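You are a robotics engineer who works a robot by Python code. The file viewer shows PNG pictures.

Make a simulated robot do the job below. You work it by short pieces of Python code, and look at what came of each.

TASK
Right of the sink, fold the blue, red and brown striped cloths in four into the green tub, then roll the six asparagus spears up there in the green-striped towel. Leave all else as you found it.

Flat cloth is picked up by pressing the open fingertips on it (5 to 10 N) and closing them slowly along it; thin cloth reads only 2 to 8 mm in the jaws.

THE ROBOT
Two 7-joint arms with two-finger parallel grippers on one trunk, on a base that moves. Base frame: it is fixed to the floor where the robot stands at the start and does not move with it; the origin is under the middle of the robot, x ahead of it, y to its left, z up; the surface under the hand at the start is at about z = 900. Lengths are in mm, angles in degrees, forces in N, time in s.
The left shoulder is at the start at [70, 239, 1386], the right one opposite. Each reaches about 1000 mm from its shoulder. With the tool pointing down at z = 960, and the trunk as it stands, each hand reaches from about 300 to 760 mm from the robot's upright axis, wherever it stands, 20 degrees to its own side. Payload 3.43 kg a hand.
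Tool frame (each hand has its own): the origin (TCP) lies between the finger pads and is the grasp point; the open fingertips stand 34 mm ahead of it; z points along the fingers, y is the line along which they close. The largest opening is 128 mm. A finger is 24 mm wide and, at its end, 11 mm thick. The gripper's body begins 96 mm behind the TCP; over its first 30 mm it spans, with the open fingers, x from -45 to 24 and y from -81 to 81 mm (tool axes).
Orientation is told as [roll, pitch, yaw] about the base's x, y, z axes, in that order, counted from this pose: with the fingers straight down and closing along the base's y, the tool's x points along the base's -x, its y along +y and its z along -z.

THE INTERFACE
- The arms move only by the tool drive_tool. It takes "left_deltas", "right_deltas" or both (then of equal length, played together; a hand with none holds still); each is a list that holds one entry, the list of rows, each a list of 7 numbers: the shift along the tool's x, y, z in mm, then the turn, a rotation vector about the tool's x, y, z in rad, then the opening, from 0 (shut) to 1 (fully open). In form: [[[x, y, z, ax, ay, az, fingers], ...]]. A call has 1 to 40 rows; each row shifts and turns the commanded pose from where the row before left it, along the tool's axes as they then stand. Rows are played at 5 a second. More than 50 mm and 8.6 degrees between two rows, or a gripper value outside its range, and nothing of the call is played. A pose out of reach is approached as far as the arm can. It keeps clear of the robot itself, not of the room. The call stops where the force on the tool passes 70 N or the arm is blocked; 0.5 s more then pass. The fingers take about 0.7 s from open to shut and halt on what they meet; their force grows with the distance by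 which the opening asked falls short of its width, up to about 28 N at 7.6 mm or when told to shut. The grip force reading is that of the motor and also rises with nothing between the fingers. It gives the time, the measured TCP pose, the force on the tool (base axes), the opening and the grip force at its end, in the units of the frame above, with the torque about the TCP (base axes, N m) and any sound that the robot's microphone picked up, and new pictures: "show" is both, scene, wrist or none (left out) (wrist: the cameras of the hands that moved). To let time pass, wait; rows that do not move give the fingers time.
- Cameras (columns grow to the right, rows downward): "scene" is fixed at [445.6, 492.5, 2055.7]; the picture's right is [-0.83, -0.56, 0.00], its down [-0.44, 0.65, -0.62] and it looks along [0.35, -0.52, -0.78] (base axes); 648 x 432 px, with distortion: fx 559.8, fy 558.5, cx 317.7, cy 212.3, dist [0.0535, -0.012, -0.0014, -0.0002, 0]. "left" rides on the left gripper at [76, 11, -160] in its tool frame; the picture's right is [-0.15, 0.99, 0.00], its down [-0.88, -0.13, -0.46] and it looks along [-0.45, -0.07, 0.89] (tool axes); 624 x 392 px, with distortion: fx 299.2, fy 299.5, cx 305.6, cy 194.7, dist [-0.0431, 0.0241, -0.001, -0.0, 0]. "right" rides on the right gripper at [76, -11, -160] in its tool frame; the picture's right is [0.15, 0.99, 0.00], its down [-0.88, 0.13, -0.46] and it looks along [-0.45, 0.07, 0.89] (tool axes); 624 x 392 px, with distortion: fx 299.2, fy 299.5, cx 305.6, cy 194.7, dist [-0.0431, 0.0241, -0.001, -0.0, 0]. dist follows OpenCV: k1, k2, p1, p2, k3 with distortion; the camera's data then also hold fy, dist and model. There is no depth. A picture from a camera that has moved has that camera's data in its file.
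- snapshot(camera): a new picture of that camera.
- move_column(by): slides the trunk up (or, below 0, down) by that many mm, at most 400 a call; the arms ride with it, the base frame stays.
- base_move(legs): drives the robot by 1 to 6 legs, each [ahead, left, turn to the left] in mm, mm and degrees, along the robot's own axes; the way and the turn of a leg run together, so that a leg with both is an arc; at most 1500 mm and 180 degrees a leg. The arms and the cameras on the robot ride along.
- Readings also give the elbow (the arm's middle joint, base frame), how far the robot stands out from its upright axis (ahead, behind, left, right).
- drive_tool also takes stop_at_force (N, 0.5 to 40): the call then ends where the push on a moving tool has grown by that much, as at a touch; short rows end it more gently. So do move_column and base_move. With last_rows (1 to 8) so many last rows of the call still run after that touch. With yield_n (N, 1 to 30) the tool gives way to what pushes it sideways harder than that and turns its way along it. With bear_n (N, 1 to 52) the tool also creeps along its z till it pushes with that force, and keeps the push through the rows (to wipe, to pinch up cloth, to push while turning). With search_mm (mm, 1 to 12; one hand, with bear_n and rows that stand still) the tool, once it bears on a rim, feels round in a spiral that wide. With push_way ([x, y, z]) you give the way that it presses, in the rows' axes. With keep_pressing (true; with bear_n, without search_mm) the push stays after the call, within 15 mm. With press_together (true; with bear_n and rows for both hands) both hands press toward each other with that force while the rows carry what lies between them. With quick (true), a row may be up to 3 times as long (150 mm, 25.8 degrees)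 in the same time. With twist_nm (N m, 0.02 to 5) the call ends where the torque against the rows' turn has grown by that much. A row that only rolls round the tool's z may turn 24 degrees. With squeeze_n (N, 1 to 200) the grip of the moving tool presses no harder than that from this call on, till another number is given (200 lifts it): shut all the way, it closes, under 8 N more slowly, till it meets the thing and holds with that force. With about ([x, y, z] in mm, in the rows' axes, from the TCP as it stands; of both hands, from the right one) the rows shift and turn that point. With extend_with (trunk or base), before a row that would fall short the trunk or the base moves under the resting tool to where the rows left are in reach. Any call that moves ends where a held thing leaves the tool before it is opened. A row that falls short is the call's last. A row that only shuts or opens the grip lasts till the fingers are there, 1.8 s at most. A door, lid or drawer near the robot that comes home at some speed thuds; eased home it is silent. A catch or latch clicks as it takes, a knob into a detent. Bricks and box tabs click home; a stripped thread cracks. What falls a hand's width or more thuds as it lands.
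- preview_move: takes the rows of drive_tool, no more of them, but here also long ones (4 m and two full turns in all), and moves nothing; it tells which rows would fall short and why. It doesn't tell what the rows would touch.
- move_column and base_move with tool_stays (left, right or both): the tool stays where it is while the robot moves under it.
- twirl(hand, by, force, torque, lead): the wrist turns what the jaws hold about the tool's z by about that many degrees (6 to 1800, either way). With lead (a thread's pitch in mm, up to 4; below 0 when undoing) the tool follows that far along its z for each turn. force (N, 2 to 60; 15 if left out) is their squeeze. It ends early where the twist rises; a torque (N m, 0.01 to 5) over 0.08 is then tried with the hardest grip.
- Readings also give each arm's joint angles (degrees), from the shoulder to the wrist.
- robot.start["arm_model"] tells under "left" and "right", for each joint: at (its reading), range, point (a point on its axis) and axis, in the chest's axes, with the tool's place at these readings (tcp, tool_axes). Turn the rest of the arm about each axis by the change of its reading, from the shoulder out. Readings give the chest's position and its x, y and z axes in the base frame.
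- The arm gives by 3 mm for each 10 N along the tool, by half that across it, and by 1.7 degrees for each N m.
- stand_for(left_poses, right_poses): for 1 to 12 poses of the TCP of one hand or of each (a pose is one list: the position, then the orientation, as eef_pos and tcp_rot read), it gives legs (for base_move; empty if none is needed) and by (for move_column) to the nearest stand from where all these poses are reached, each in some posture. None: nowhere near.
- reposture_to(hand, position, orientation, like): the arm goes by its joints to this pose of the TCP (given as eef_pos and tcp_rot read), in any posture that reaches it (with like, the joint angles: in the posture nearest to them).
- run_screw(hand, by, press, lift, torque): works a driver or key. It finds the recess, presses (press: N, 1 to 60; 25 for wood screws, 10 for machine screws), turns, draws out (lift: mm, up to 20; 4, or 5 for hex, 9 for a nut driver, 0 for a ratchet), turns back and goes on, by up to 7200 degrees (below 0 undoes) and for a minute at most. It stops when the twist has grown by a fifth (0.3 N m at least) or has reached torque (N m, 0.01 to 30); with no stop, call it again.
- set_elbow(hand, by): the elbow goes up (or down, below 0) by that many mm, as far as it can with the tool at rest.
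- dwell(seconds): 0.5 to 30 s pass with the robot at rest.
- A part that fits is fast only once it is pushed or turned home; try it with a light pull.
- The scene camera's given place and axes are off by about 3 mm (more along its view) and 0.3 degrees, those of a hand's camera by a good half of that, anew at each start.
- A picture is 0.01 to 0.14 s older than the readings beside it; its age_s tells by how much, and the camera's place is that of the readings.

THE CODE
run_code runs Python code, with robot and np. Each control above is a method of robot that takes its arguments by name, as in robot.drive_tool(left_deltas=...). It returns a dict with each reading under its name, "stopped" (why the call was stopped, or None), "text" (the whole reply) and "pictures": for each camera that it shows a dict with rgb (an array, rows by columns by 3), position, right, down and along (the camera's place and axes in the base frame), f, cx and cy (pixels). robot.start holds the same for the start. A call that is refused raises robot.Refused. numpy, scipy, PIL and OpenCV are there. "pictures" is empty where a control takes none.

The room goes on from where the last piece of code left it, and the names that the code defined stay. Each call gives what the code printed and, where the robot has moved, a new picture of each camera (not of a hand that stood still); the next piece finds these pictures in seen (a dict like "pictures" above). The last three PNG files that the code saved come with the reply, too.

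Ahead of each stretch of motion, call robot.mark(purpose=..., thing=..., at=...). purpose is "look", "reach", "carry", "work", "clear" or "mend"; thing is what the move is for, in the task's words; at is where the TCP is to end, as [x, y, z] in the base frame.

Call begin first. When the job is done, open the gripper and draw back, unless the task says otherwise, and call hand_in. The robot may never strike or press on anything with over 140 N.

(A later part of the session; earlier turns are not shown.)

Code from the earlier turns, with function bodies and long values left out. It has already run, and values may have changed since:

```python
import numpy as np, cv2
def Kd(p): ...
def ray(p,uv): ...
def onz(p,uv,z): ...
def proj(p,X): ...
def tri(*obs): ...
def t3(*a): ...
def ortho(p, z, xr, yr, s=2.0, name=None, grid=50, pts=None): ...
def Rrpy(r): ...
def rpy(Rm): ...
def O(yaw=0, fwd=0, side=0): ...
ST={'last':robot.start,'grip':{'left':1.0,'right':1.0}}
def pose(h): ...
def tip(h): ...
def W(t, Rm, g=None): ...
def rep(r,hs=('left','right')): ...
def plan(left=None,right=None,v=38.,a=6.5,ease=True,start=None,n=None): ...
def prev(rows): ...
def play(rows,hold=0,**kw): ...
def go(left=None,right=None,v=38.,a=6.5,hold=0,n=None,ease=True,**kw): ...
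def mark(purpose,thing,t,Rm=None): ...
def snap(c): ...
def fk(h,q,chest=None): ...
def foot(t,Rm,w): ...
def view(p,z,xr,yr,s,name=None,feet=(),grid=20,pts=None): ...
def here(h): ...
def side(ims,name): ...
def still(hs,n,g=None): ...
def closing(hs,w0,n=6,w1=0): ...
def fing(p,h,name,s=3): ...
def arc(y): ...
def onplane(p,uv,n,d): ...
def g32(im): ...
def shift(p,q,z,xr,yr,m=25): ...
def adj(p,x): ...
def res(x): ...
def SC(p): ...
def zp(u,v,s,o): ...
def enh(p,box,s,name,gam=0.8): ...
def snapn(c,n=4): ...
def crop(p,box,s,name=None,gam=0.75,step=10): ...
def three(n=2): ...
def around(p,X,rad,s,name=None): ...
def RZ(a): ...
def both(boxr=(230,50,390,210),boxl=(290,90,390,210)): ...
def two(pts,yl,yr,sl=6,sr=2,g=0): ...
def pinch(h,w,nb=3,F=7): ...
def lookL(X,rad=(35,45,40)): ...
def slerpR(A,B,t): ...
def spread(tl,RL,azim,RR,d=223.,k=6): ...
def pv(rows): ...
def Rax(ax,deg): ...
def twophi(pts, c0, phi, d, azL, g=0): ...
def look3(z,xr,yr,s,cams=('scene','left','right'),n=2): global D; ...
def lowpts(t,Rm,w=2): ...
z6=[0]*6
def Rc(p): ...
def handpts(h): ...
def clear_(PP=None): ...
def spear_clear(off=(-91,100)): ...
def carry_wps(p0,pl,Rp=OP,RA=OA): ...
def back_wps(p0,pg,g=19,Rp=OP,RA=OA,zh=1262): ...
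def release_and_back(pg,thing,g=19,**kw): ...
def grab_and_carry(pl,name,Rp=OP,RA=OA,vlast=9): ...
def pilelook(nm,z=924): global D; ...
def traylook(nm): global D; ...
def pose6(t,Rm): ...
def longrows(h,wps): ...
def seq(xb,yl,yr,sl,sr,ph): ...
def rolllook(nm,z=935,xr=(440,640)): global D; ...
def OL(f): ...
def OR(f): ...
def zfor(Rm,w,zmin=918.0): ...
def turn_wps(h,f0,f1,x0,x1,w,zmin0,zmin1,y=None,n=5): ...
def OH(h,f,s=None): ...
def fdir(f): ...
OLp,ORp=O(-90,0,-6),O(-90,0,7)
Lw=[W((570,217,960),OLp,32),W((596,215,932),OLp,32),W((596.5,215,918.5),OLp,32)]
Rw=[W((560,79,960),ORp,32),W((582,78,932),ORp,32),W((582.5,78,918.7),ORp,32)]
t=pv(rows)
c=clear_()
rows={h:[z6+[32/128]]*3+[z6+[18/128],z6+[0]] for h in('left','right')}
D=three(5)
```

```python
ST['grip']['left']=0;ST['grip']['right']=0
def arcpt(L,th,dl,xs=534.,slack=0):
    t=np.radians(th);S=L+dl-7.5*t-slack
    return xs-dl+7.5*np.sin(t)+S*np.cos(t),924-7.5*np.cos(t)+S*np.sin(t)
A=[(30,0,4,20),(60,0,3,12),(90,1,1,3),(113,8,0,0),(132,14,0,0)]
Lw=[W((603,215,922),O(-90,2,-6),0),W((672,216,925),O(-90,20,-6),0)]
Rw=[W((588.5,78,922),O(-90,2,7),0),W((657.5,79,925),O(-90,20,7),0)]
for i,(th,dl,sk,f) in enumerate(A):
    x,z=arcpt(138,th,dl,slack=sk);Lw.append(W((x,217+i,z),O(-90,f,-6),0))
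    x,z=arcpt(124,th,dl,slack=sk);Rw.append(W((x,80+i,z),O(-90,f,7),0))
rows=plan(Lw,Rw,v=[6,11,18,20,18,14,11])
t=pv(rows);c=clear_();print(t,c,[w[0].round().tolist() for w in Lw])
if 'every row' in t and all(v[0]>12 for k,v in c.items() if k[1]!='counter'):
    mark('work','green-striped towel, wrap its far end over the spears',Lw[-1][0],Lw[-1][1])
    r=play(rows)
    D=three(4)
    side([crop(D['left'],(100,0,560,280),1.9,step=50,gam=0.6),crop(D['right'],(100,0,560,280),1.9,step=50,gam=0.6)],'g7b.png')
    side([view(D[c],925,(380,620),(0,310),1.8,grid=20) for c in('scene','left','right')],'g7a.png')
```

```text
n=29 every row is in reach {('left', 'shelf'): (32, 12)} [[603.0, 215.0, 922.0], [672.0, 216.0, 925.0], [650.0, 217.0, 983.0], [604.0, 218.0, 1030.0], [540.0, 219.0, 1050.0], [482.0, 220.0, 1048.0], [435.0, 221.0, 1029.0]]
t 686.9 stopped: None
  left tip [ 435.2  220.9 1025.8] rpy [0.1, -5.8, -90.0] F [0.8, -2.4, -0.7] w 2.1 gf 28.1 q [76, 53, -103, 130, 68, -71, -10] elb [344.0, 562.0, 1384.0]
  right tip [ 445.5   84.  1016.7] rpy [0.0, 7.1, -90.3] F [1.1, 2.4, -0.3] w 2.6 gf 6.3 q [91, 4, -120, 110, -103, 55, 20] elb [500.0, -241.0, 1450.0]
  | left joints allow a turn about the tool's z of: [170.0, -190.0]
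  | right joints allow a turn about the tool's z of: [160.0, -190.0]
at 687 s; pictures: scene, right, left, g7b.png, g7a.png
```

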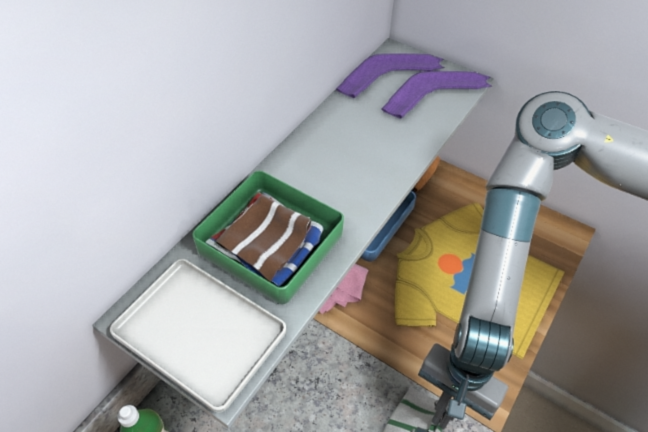

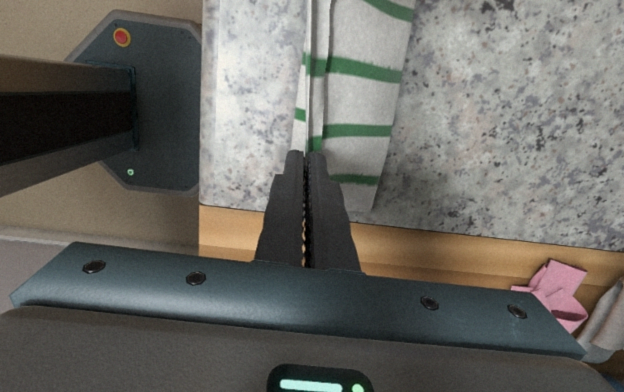

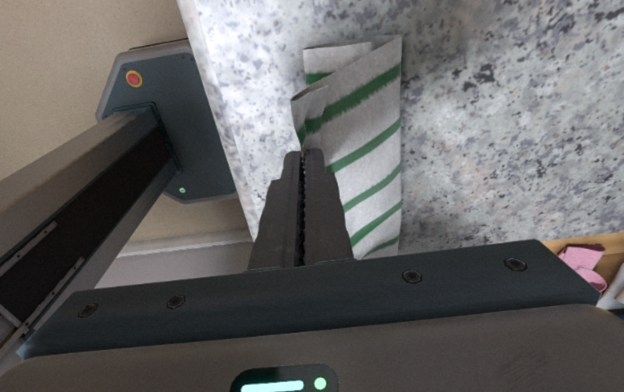

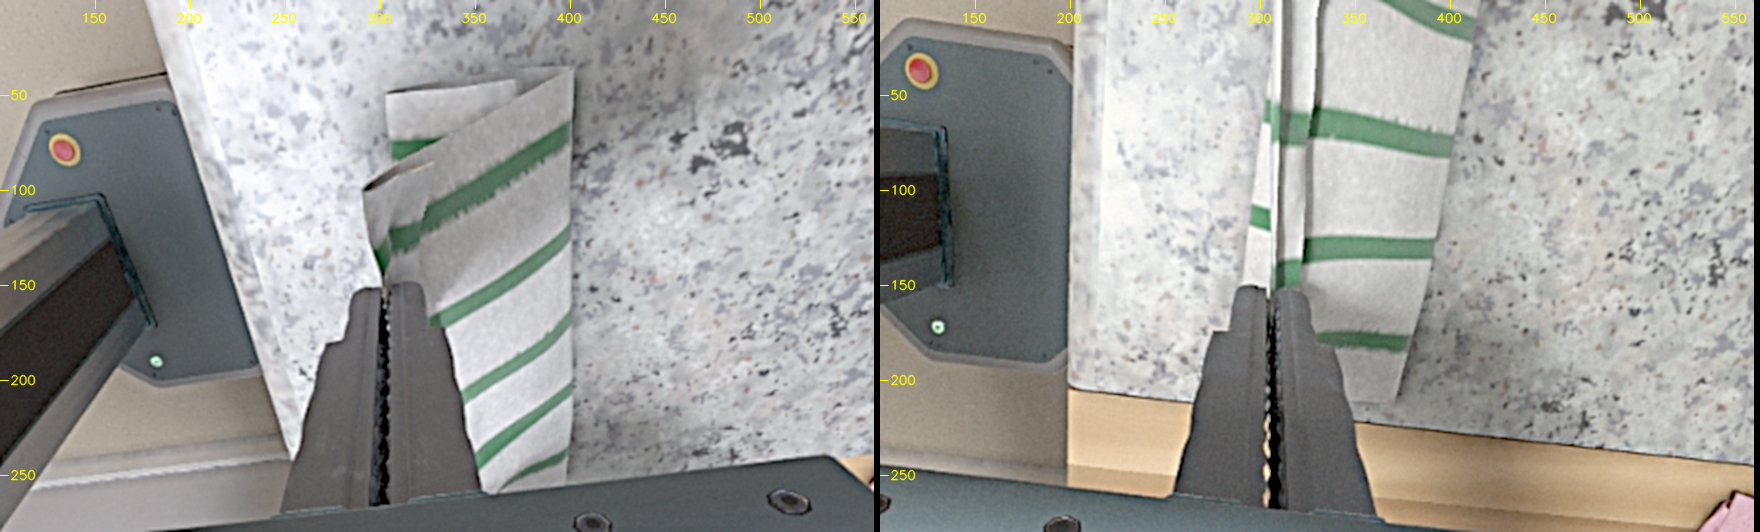

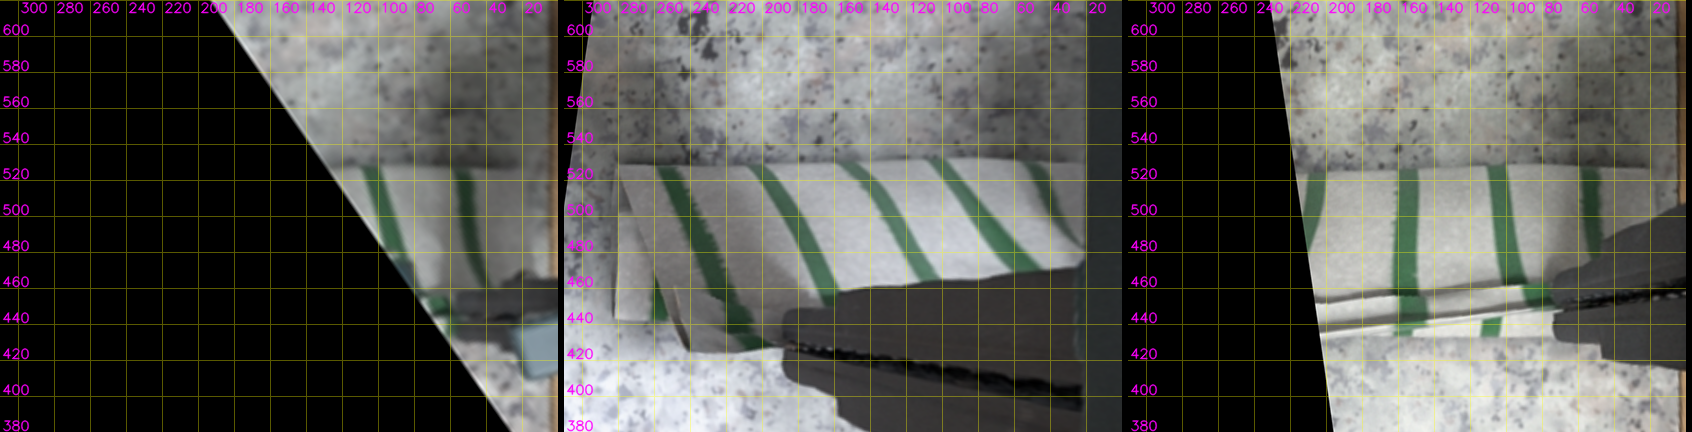

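```python
Lw=[W((409,221,985),OLp,0),W((403,221,950),OLp,0),W((404,221,922),OLp,0)]
Rw=[W((421,84,979),ORp,0),W((416,84,948),ORp,0),W((417,84,922),ORp,0)]
rows=plan(Lw,Rw,v=[14,14,9])
t=pv(rows);c=clear_();print(t,c)
assert 'every row' in t
mark('work','green-striped towel, wrap its far end over the spears',Lw[-1][0],Lw[-1][1])
r=play(rows)
def rolllook(nm,z=930,xr=(360,580),bx=(150,0,570,280)):
    global D
    D=three(4)
    side([crop(D['left'],bx,2.0,step=50,gam=0.8),crop(D['right'],bx,2.0,step=50,gam=0.8)],nm+'b.png')
    side([view(D[c],z,xr,(0,310),2.6,grid=20) for c in('left','right')],nm+'a.png')
rolllook('g8')
```

```text
n=11 every row is in reach {}
t 689.5 stopped: None
  left tip [403.3 221.7 921.7] rpy [0.1, -6.0, -90.1] F [0.7, -3.3, 1.6] w 2.1 gf 28.0 q [64, 51, -107, 124, 54, -65, -8] elb [330.0, 553.0, 1322.0]
  right tip [416.3  84.4 922.1] rpy [-0.1, 7.2, -89.8] F [0.0, 3.3, 0.7] w 2.6 gf 6.5 q [81, 2, -125, 105, -114, 53, 24] elb [491.0, -226.0, 1373.0]
  | left joints allow a turn about the tool's z of: [180.0, -230.0]
  | right joints allow a turn about the tool's z of: [210.0, -210.0]
at 690 s; pictures: scene, right, left, g8b.png, g8a.png
```

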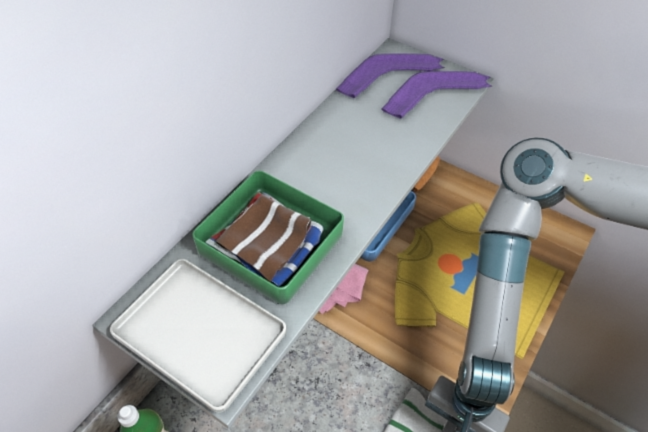

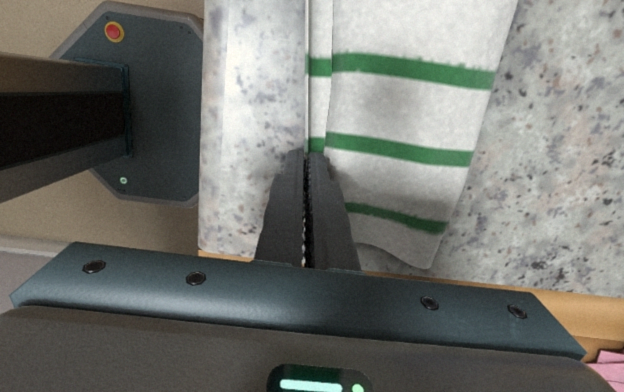

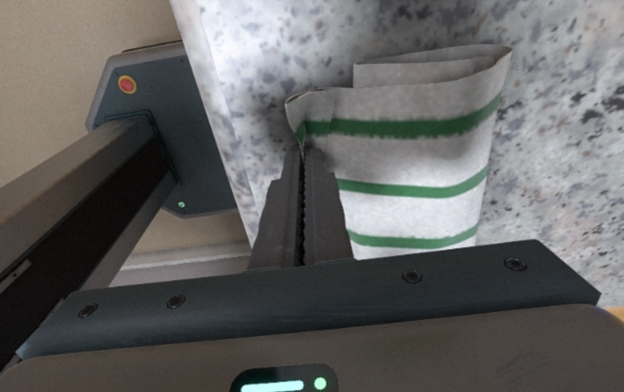

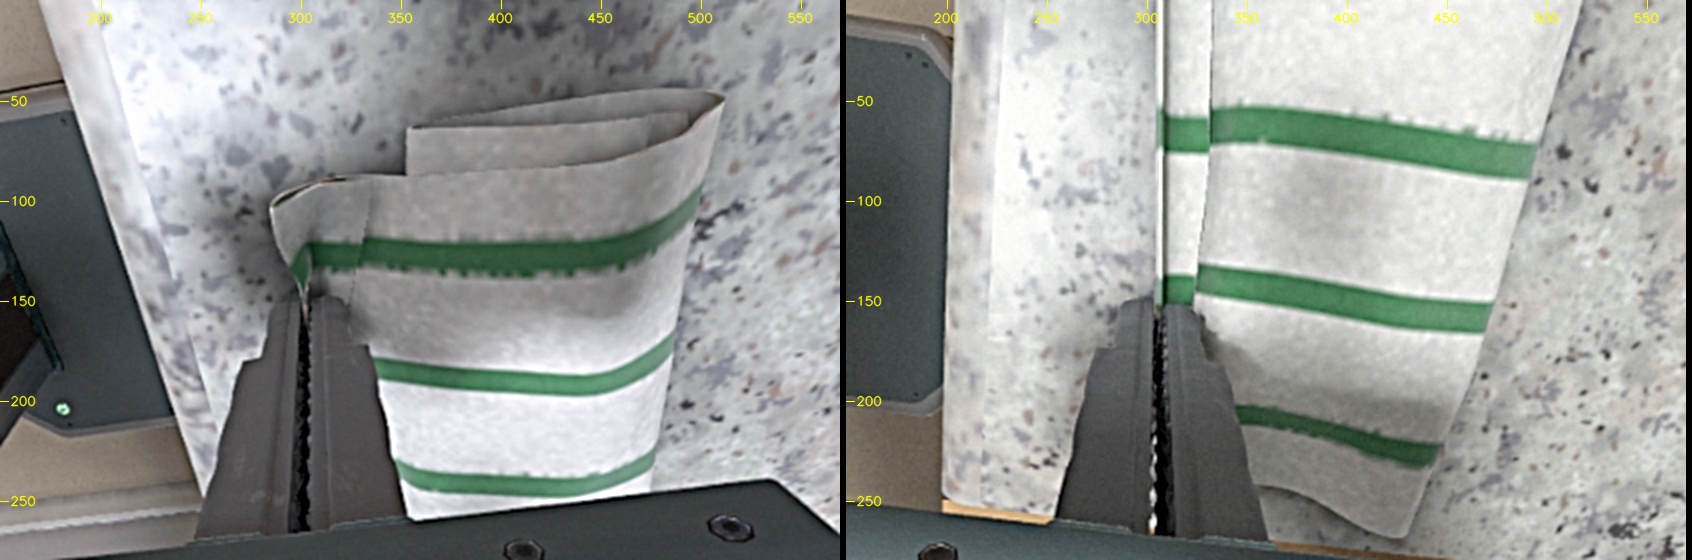

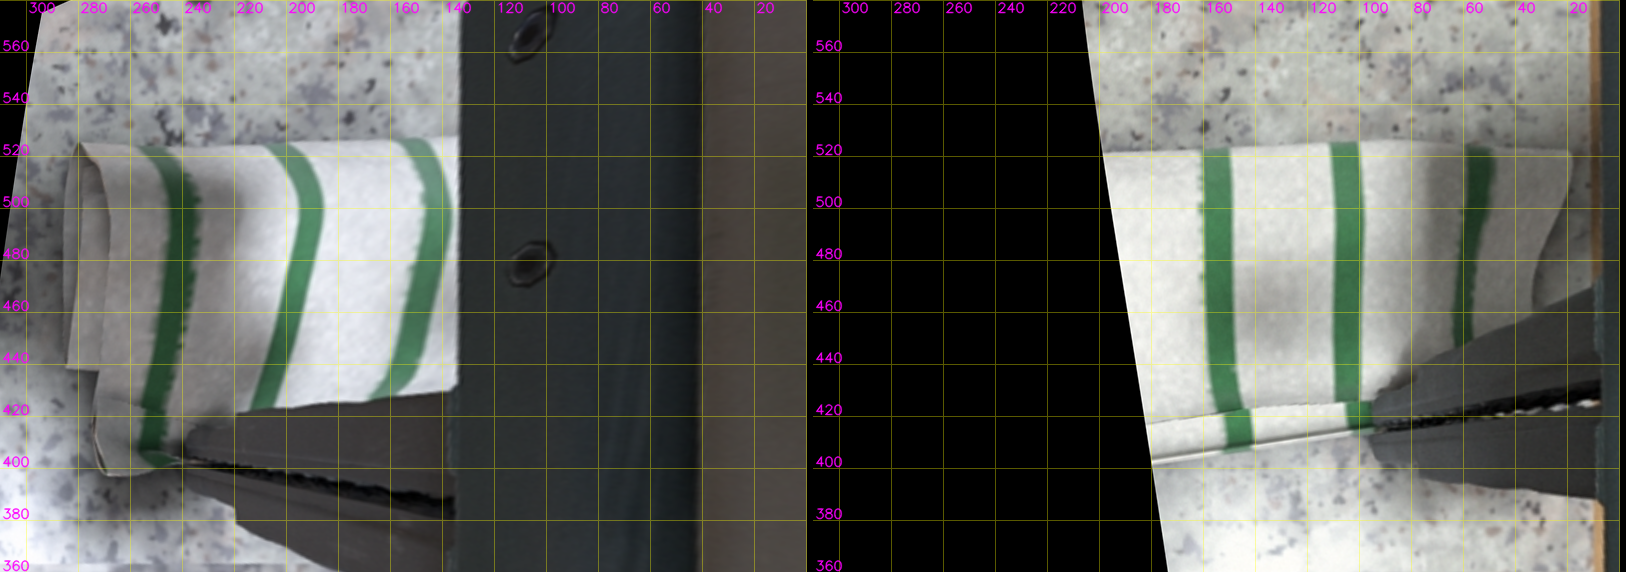

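```python
def gmask(im):
    im=im.astype(float);return (im[...,1]-(im[...,0]+im[...,2])/2)/(im.sum(2)/3+20)
def stripe_px(p,x,yr,z):
    ys=np.arange(*yr,0.25);uv=np.array([proj(p,np.array([x,y,z])) for y in ys])
    from scipy.ndimage import map_coordinates
    g=map_coordinates(gmask(p['rgb']),[uv[:,1],uv[:,0]],order=1,mode='constant')
    g=np.maximum(g-0.1,0)
    return (ys*g).sum()/g.sum() if g.sum()>0.5 else np.nan
cl,cr=np.array(D['left']['position']),np.array(D['right']['position']);print(cl,cr)
xs=np.arange(424,532,3.)
yRr=np.array([stripe_px(D['right'],x,(140,172),935) for x in xs])
out=[]
for x in xs:
    for nm,yr,off in(('m',(138,175),0),('l',(182,222),48.5)):
        ya=stripe_px(D['left'],x,yr,930);yt=np.interp(x,xs[~np.isnan(yRr)],yRr[~np.isnan(yRr)])+off
        k=(cl[1]-yt)/(cl[1]-ya)
        out.append((nm,cl[0]+(x-cl[0])*k,cl[2]-(cl[2]-930)*k))
for nm in 'ml': print(nm,[(round(a),round(b,1)) for n_,a,b in out if n_==nm and not np.isnan(b)])
print(yRr.round(1))
```

```text
[ 413.9  317.4 1105.9] [ 405.3  134.  1123.3]
Traceback (most recent call last):
  File "code230", line 11, in <module>
    yRr=np.array([stripe_px(D['right'],x,(140,172),935) for x in xs])
                  ~~~~~~~~~^^^^^^^^^^^^^^^^^^^^^^^^^^^^
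  File "code230", line 6, in stripe_px
    g=map_coordinates(gmask(p['rgb']),[uv[:,1],uv[:,0]],order=1,mode='constant')
                                       ~~^^^^^
IndexError: index 1 is out of bounds for axis 1 with size 1
at 690 s; pictures: none, as the robot has not moved
```

```python
from scipy.ndimage import map_coordinates
def stripe_px(p,x,yr,z):
    ys=np.arange(*yr,0.25);uv=np.array(proj(p,np.array([[x,y,z] for y in ys]))).reshape(-1,2)
    g=map_coordinates(gmask(p['rgb']),[uv[:,1],uv[:,0]],order=1,mode='constant')
    g=np.maximum(g-0.1,0)
    return (ys*g).sum()/g.sum() if g.sum()>0.5 else np.nan
xs=np.arange(424,532,3.)
yRr=np.array([stripe_px(D['right'],x,(140,172),935) for x in xs])
out=[]
for x in xs:
    for nm,yr,off in(('m',(138,175),0),('l',(182,222),48.5)):
        ya=stripe_px(D['left'],x,yr,930);yt=np.interp(x,xs[~np.isnan(yRr)],yRr[~np.isnan(yRr)])+off
        k=(cl[1]-yt)/(cl[1]-ya)
        out.append((nm,cl[0]+(x-cl[0])*k,cl[2]-(cl[2]-930)*k))
for nm in 'ml': print(nm,[(round(a),round(float(b),1)) for n_,a,b in out if n_==nm and not np.isnan(b)])
print(yRr.round(1))
```

```text
m [(428, 913.3), (431, 918.6), (434, 922.6), (437, 925.5), (439, 927.1), (442, 928.1), (445, 929.6), (448, 930.7), (451, 931.5), (453, 932.3), (456, 933.2), (459, 933.8), (462, 934.7), (464, 935.4), (467, 936.4), (470, 937.2), (472, 937.6), (475, 938.4), (477, 939.3), (480, 939.9), (483, 940.7), (485, 941.2), (488, 941.6), (490, 941.9), (493, 942.2), (496, 941.8), (499, 941.7), (502, 941.7), (505, 941.1), (508, 940.0), (512, 938.8), (515, 937.5), (519, 935.8)]
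l [(425, 911.7), (428, 915.3), (431, 917.8), (434, 920.2), (437, 922.8), (440, 924.7), (443, 926.3), (445, 928.1), (448, 929.7), (451, 931.1), (453, 932.4), (456, 933.6), (459, 934.8), (461, 935.9), (464, 936.8), (466, 938.0), (469, 939.2), (472, 939.9), (474, 941.1), (476, 942.1), (479, 943.0), (481, 944.0), (484, 945.0), (486, 945.7), (488, 946.5), (491, 946.8), (494, 946.2), (497, 946.0), (500, 945.3), (503, 943.7), (507, 942.0), (511, 939.8), (516, 936.5), (522, 931.9)]
[149.8 150.7 151.3 151.6 152.2 152.4 152.4 152.6 152.8 152.9 153.1 153.2
 153.3 153.4 153.5 153.6 153.8 153.6 153.7 153.7 153.7 153.8 153.9 153.9
 154.1 154.1 153.8 154.  154.2 154.2 154.2 154.4   nan   nan   nan   nan]
at 690 s; pictures: none, as the robot has not moved
```

```python
A=[(155,0,6),(125,0,3),(95,0,2),(76,2,0),(76,20,0),(100,25,0)]
Lw=[];Rw=[]
for th,dl,sk in A:
    x,z=arcpt(149,th,dl,520,sk);Lw.append(W((x,220,z),OLp,0))
    x,z=arcpt(137,th,dl,520,sk);Rw.append(W((x,84.5,z),ORp,0))
rows=plan(Lw,Rw,v=[22,26,24,20,12,16])
t=pv(rows);c=clear_();print(t,c,[w[0].round().tolist() for w in Lw])
if 'every row' in t and all(v[0]>12 for k,v in c.items() if k[1]!='counter'):
    mark('work','green-striped towel, gather the spears into a bundle',Lw[-1][0],Lw[-1][1])
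    r=play(rows)
    rolllook('g9',bx=(100,0,520,280))
```

```text
n=19 every row is in reach {} [[412.0, 220.0, 983.0], [452.0, 220.0, 1034.0], [516.0, 220.0, 1059.0], [559.0, 220.0, 1059.0], [546.0, 220.0, 1077.0], [474.0, 220.0, 1084.0]]
t 693.8 stopped: None
  left tip [ 475.4  219.8 1083.5] rpy [-0.4, -5.8, -90.0] F [0.9, -0.5, -0.8] w 2.1 gf 28.0 q [83, 52, -100, 126, 79, -75, -15] elb [357.0, 557.0, 1420.0]
  right tip [ 477.6   84.4 1071.2] rpy [-0.4, 6.7, -89.9] F [1.3, 1.2, -0.5] w 2.6 gf 5.9 q [96, 6, -116, 107, -93, 57, 11] elb [498.0, -252.0, 1491.0]
  | left joints allow a turn about the tool's z of: [160.0, -190.0]
  | right joints allow a turn about the tool's z of: [160.0, -180.0]
at 694 s; pictures: scene, right, left, g9b.png, g9a.png
```

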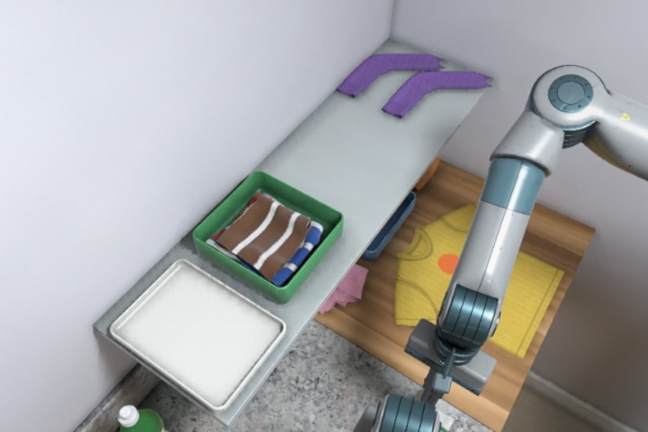

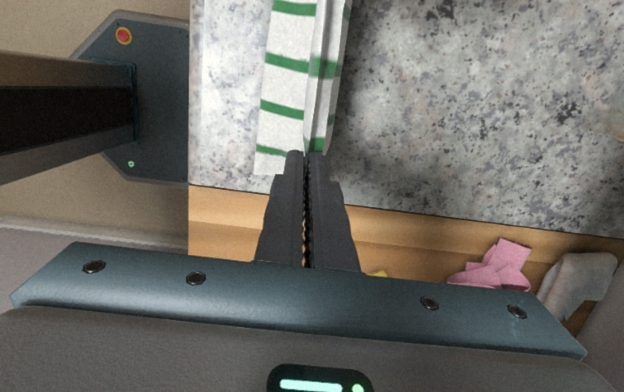

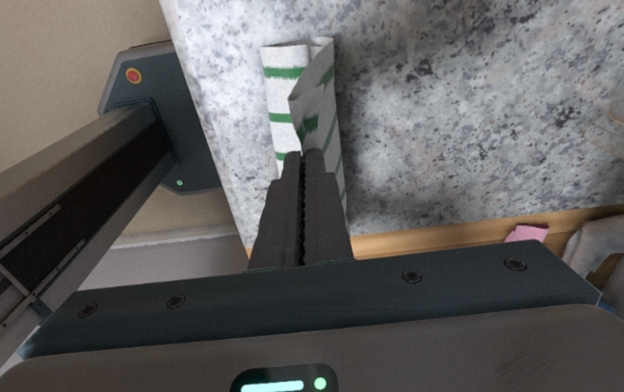

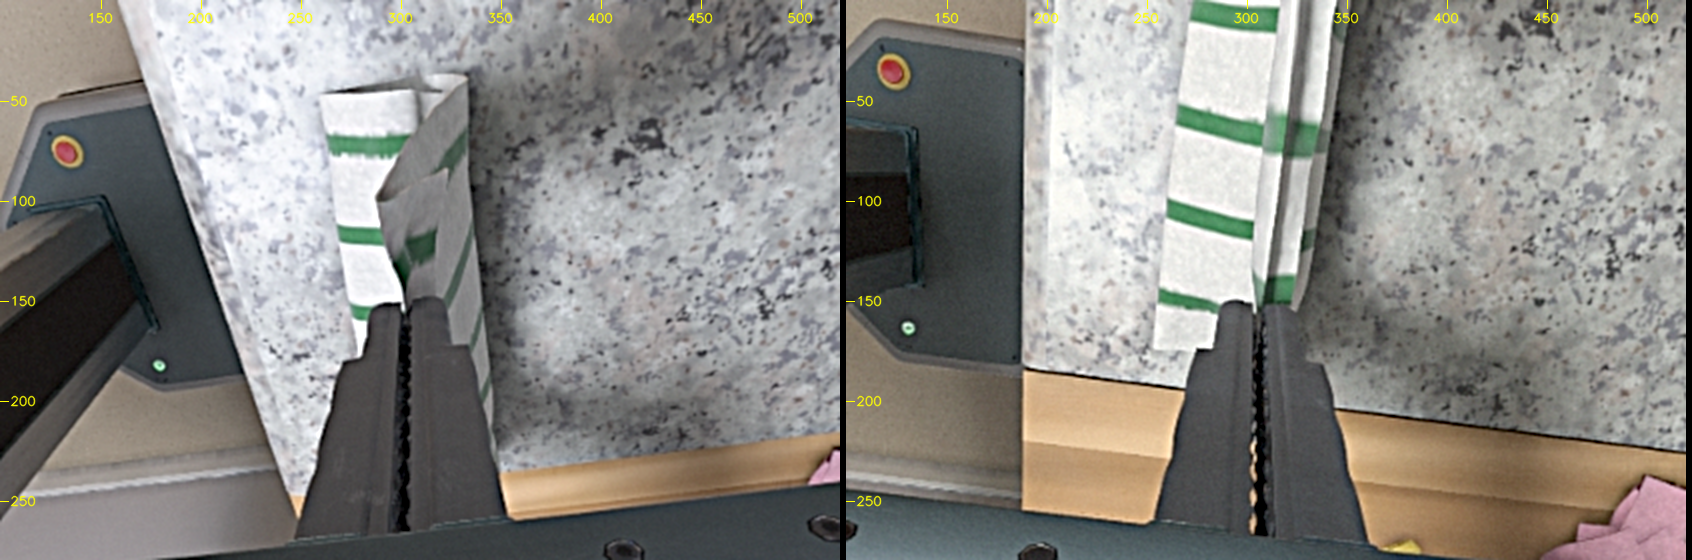

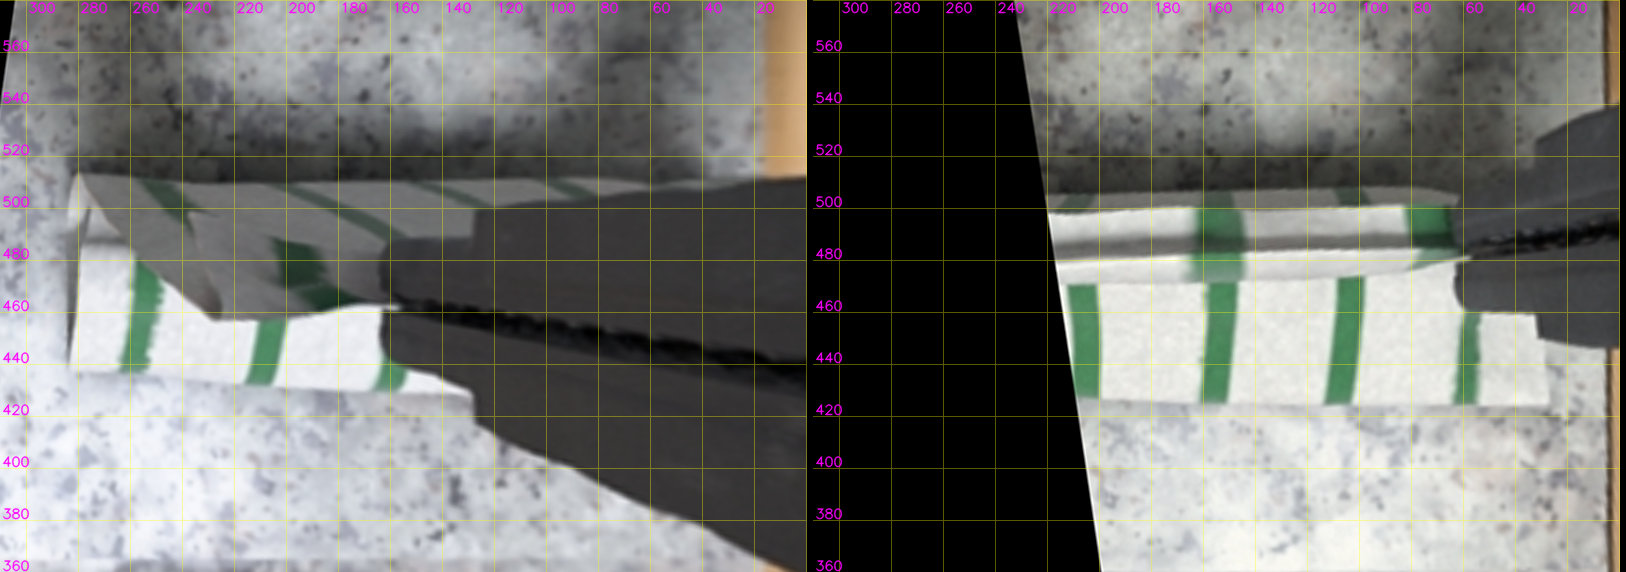

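```python
def profile(Dd,xs,yr,zs=np.arange(912,962,0.5)):
    res=[]
    for x in xs:
        a=np.array([stripe_px(Dd['left'],x,yr,z) for z in zs[::4]]);b=np.array([stripe_px(Dd['right'],x,yr,z) for z in zs[::4]])
        d=a-b;ok=~np.isnan(d)
        if ok.sum()>3 and d[ok].min()<0<d[ok].max():
            o=np.argsort(d[ok]);z=np.interp(0,d[ok][o],zs[::4][ok][o]);res.append((int(x),round(float(z),1),round(float(np.interp(z,zs[::4][ok],a[ok])),1)))
    return res
print(profile(D,np.arange(426,470,2.),(186,230)))
print(profile(D,np.arange(426,450,2.),(140,180)))
side([crop(D['left'],(250,25,350,175),6,step=20,gam=1.3),crop(D['right'],(245,0,355,180),5,step=20,gam=1.6)],'g9c.png')
```

```text
[(432, 920.3, 207.0), (434, 921.0, 206.8), (436, 922.1, 206.6), (438, 923.0, 206.4), (440, 923.8, 206.2), (442, 924.3, 206.0), (444, 924.9, 205.8), (446, 925.5, 205.7), (448, 926.2, 205.6), (450, 927.1, 205.4), (452, 928.0, 205.3), (454, 929.0, 205.3), (456, 929.8, 205.2)]
[(430, 920.3, 156.1), (432, 921.2, 155.8), (434, 921.8, 155.6), (436, 922.1, 155.4), (438, 921.3, 155.3), (440, 918.5, 155.3)]
at 694 s; pictures: g9c.png
```

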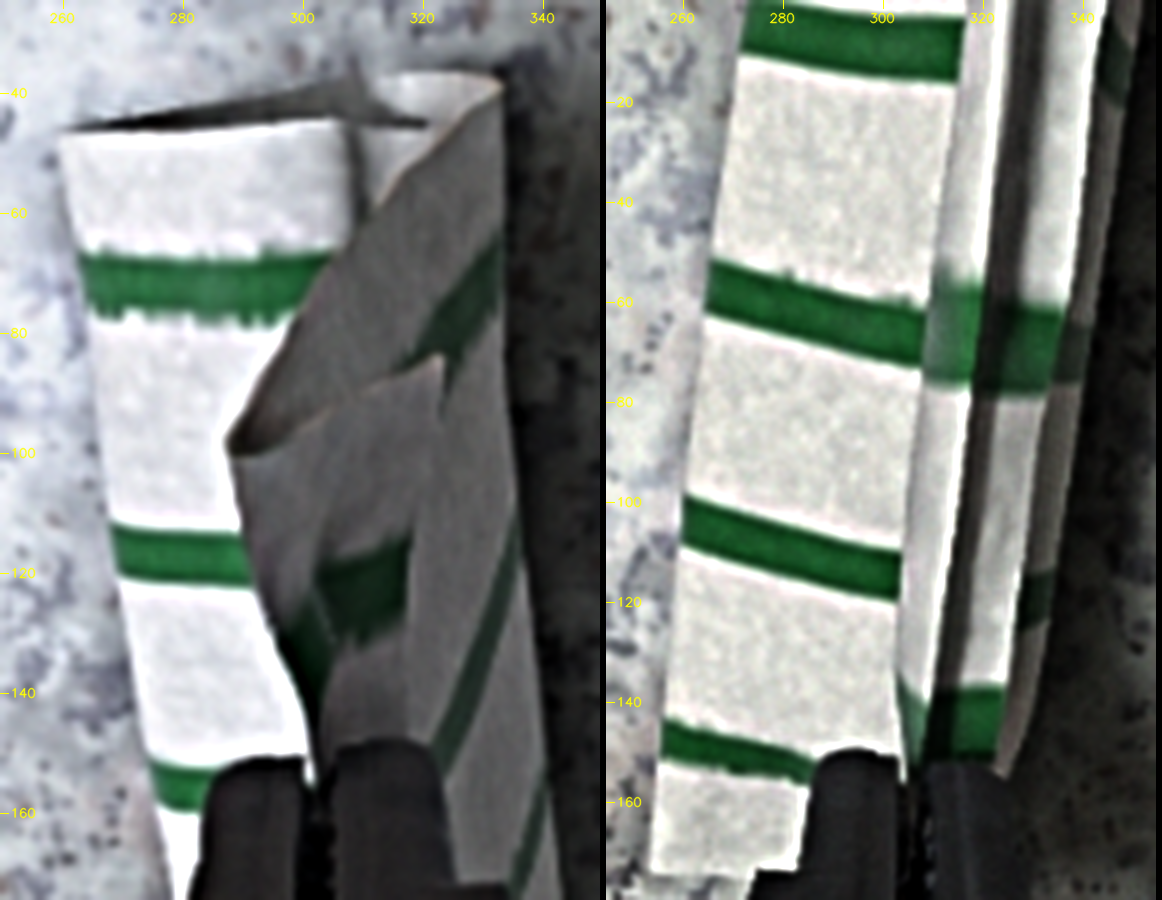

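```python
A=[(88,28,0),(86,43,0),(104,46,0)]
Lw=[];Rw=[]
for th,dl,sk in A:
    x,z=arcpt(149,th,dl,520,sk);Lw.append(W((x,220,z),OLp,0))
    x,z=arcpt(137,th,dl,520,sk);Rw.append(W((x,84.5,z),ORp,0))
rows=plan(Lw,Rw,v=[14,10,16])
t=pv(rows);c=clear_();print(t,c,[w[0].round().tolist() for w in Lw])
if 'every row' in t and all(v[0]>12 for k,v in c.items() if k[1]!='counter'):
    r=play(rows)
    rolllook('g10',bx=(100,0,520,280))
    print(profile(D,np.arange(410,460,2.),(186,230)))
    side([crop(D['left'],(250,25,370,175),6,step=20,gam=1.3),crop(D['right'],(245,0,375,180),5,step=20,gam=1.6)],'g10c.png')
```

```text
n=10 every row is in reach {} [[505.0, 220.0, 1089.0], [497.0, 220.0, 1104.0], [437.0, 220.0, 1102.0]]
t 696.3 stopped: None
  left tip [ 437.3  220.2 1101.8] rpy [0.3, -6.0, -90.0] F [0.5, -0.5, -1.1] w 2.1 gf 28.6 q [85, 54, -100, 134, 78, -76, -10] elb [344.0, 569.0, 1427.0]
  right tip [ 440.2   84.5 1090.6] rpy [0.4, 7.2, -90.2] F [0.7, 0.9, -0.1] w 2.6 gf 6.3 q [98, 5, -115, 115, -96, 58, 20] elb [497.0, -250.0, 1507.0]
  | left joints allow a turn about the tool's z of: [160.0, -180.0]
  | right joints allow a turn about the tool's z of: [150.0, -190.0]
[]
at 696 s; pictures: scene, right, left, g10b.png, g10a.png, g10c.png
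```

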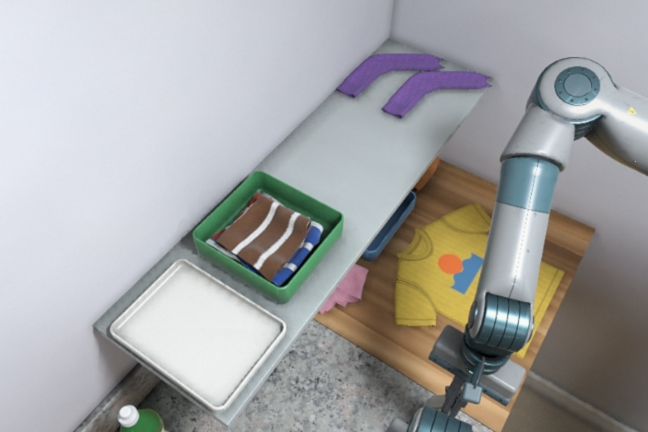

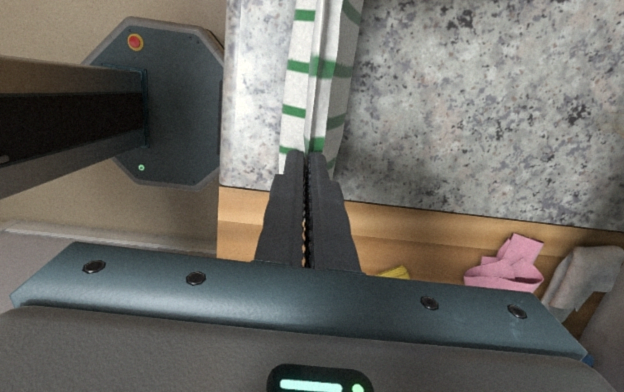

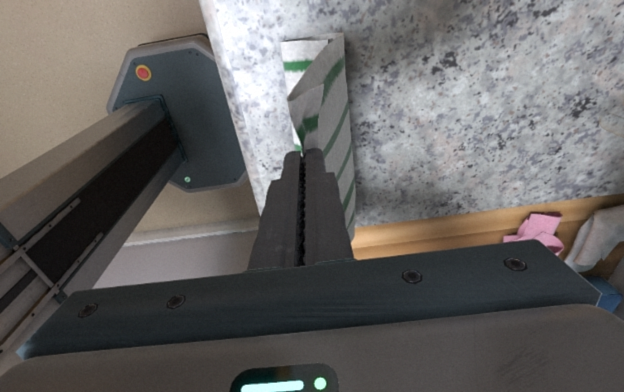

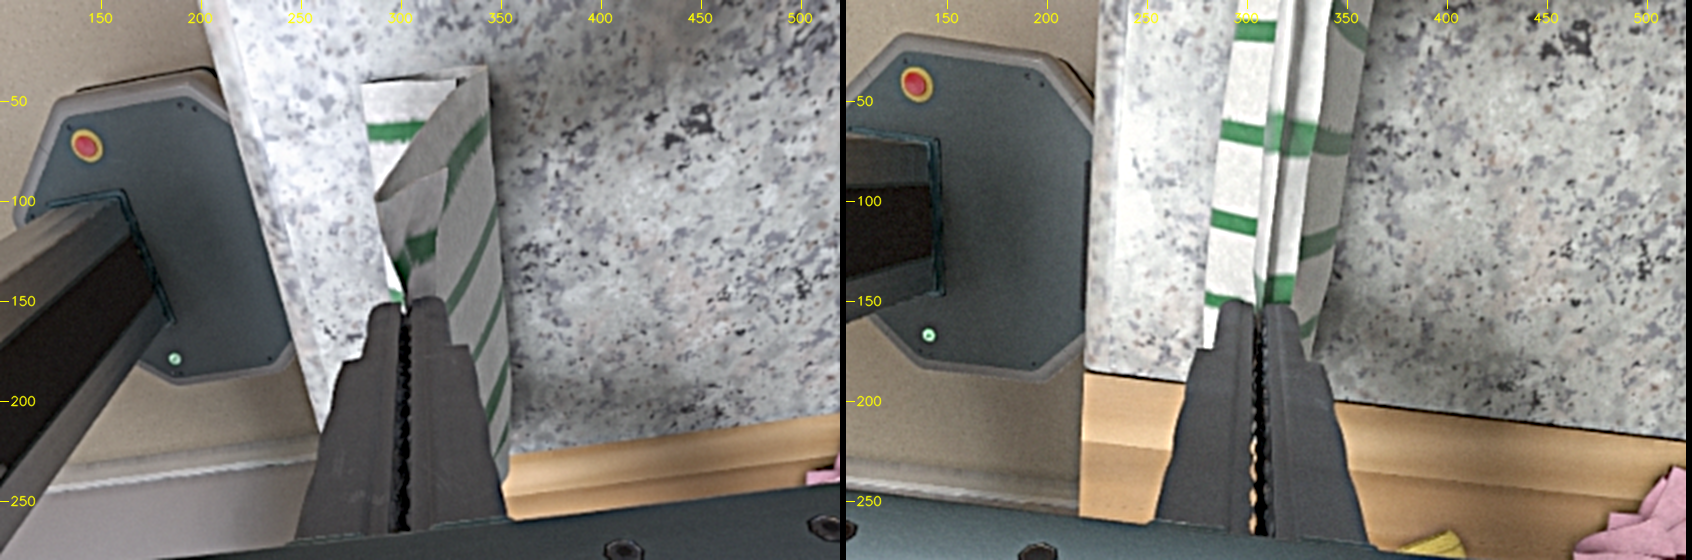

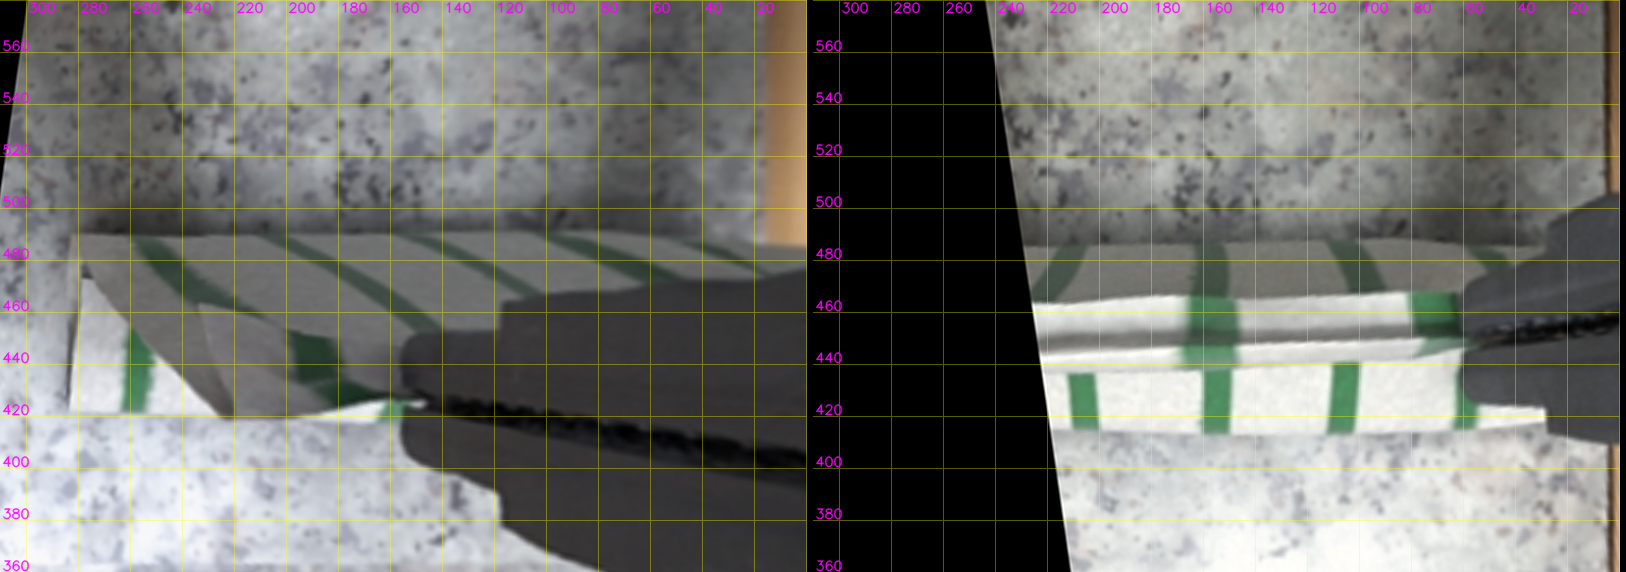

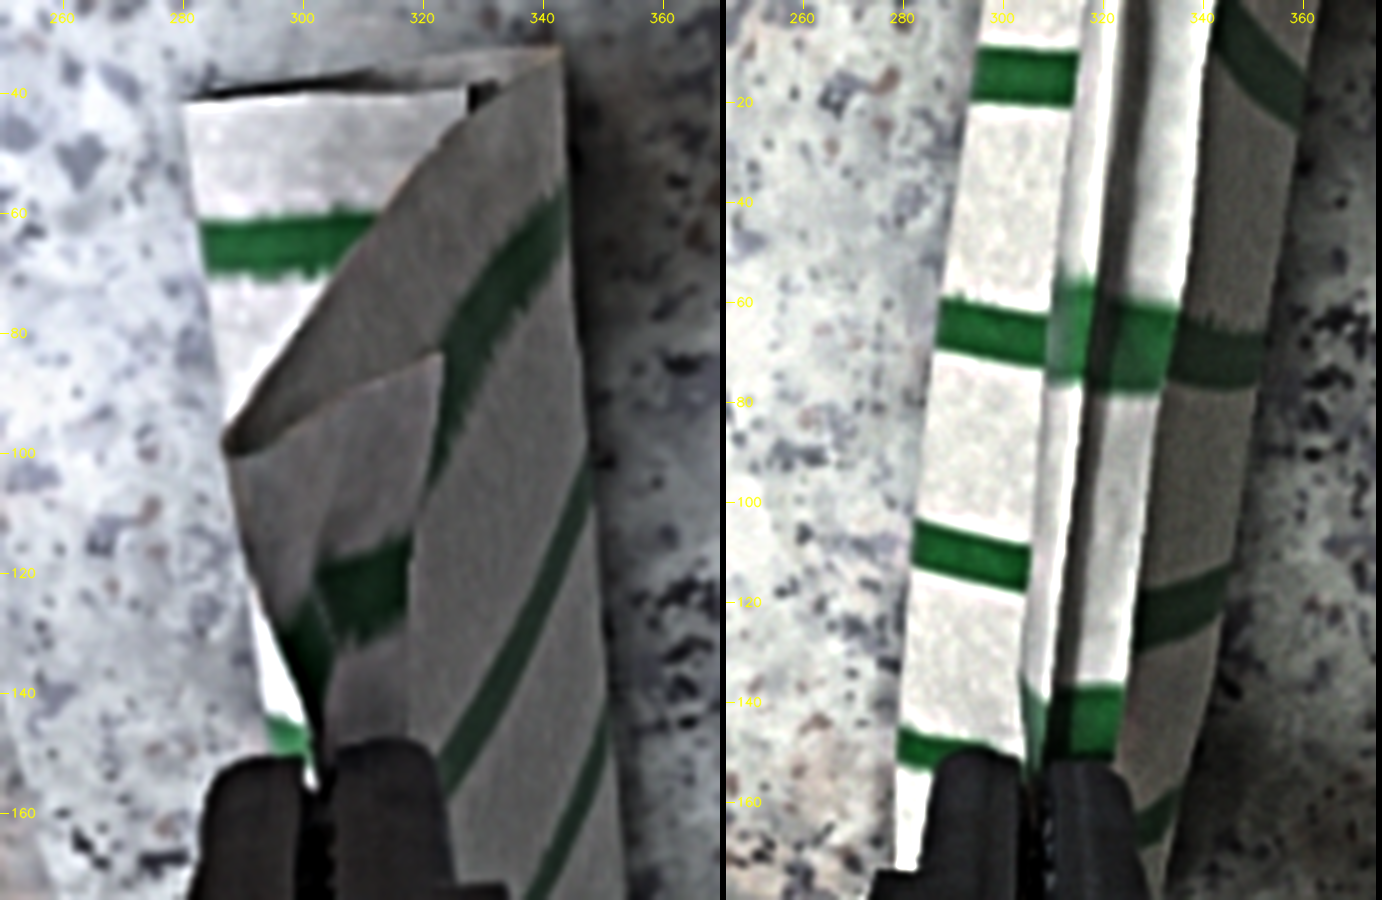

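```python
Lw=[];Rw=[]
for th in (125,150,172,190):
    t_=np.radians(th)
    for Wl,S,y,Om in((Lw,149,220,OLp),(Rw,137,84.5,ORp)):
        Wl.append(W((468+S*np.cos(t_),y,max(950+S*np.sin(t_),925)),Om,0))
rows=plan(Lw,Rw,v=[20,22,20,13])
t=pv(rows);c=clear_();print(t,c,[w[0].round().tolist() for w in Lw],Rw[-1][0])
if 'every row' in t:
    mark('work','green-striped towel, wrap its far end over the spears',Lw[-1][0],Lw[-1][1])
    r=play(rows)
    rolllook('g11',xr=(300,520),bx=(200,0,620,280))
```

```text
n=14 every row is in reach {} [[383.0, 220.0, 1072.0], [339.0, 220.0, 1024.0], [320.0, 220.0, 971.0], [321.0, 220.0, 925.0]] [333.08133784  84.5        926.21019966]
t 699.7 stopped: None
  left tip [321.4 220.1 924.9] rpy [0.0, -6.3, -90.1] F [0.5, -0.5, -0.2] w 2.1 gf 28.2 q [60, 54, -111, 135, 43, -68, 2] elb [306.0, 566.0, 1309.0]
  right tip [332.5  84.4 926.1] rpy [-0.1, 6.9, -89.9] F [0.9, 1.3, -0.2] w 2.6 gf 6.5 q [80, -2, -127, 116, -123, 57, 41] elb [487.0, -198.0, 1363.0]
  | left joints allow a turn about the tool's z of: [200.0, -230.0]
  | right joints allow a turn about the tool's z of: [190.0, -230.0]
at 700 s; pictures: scene, right, left, g11b.png, g11a.png
```

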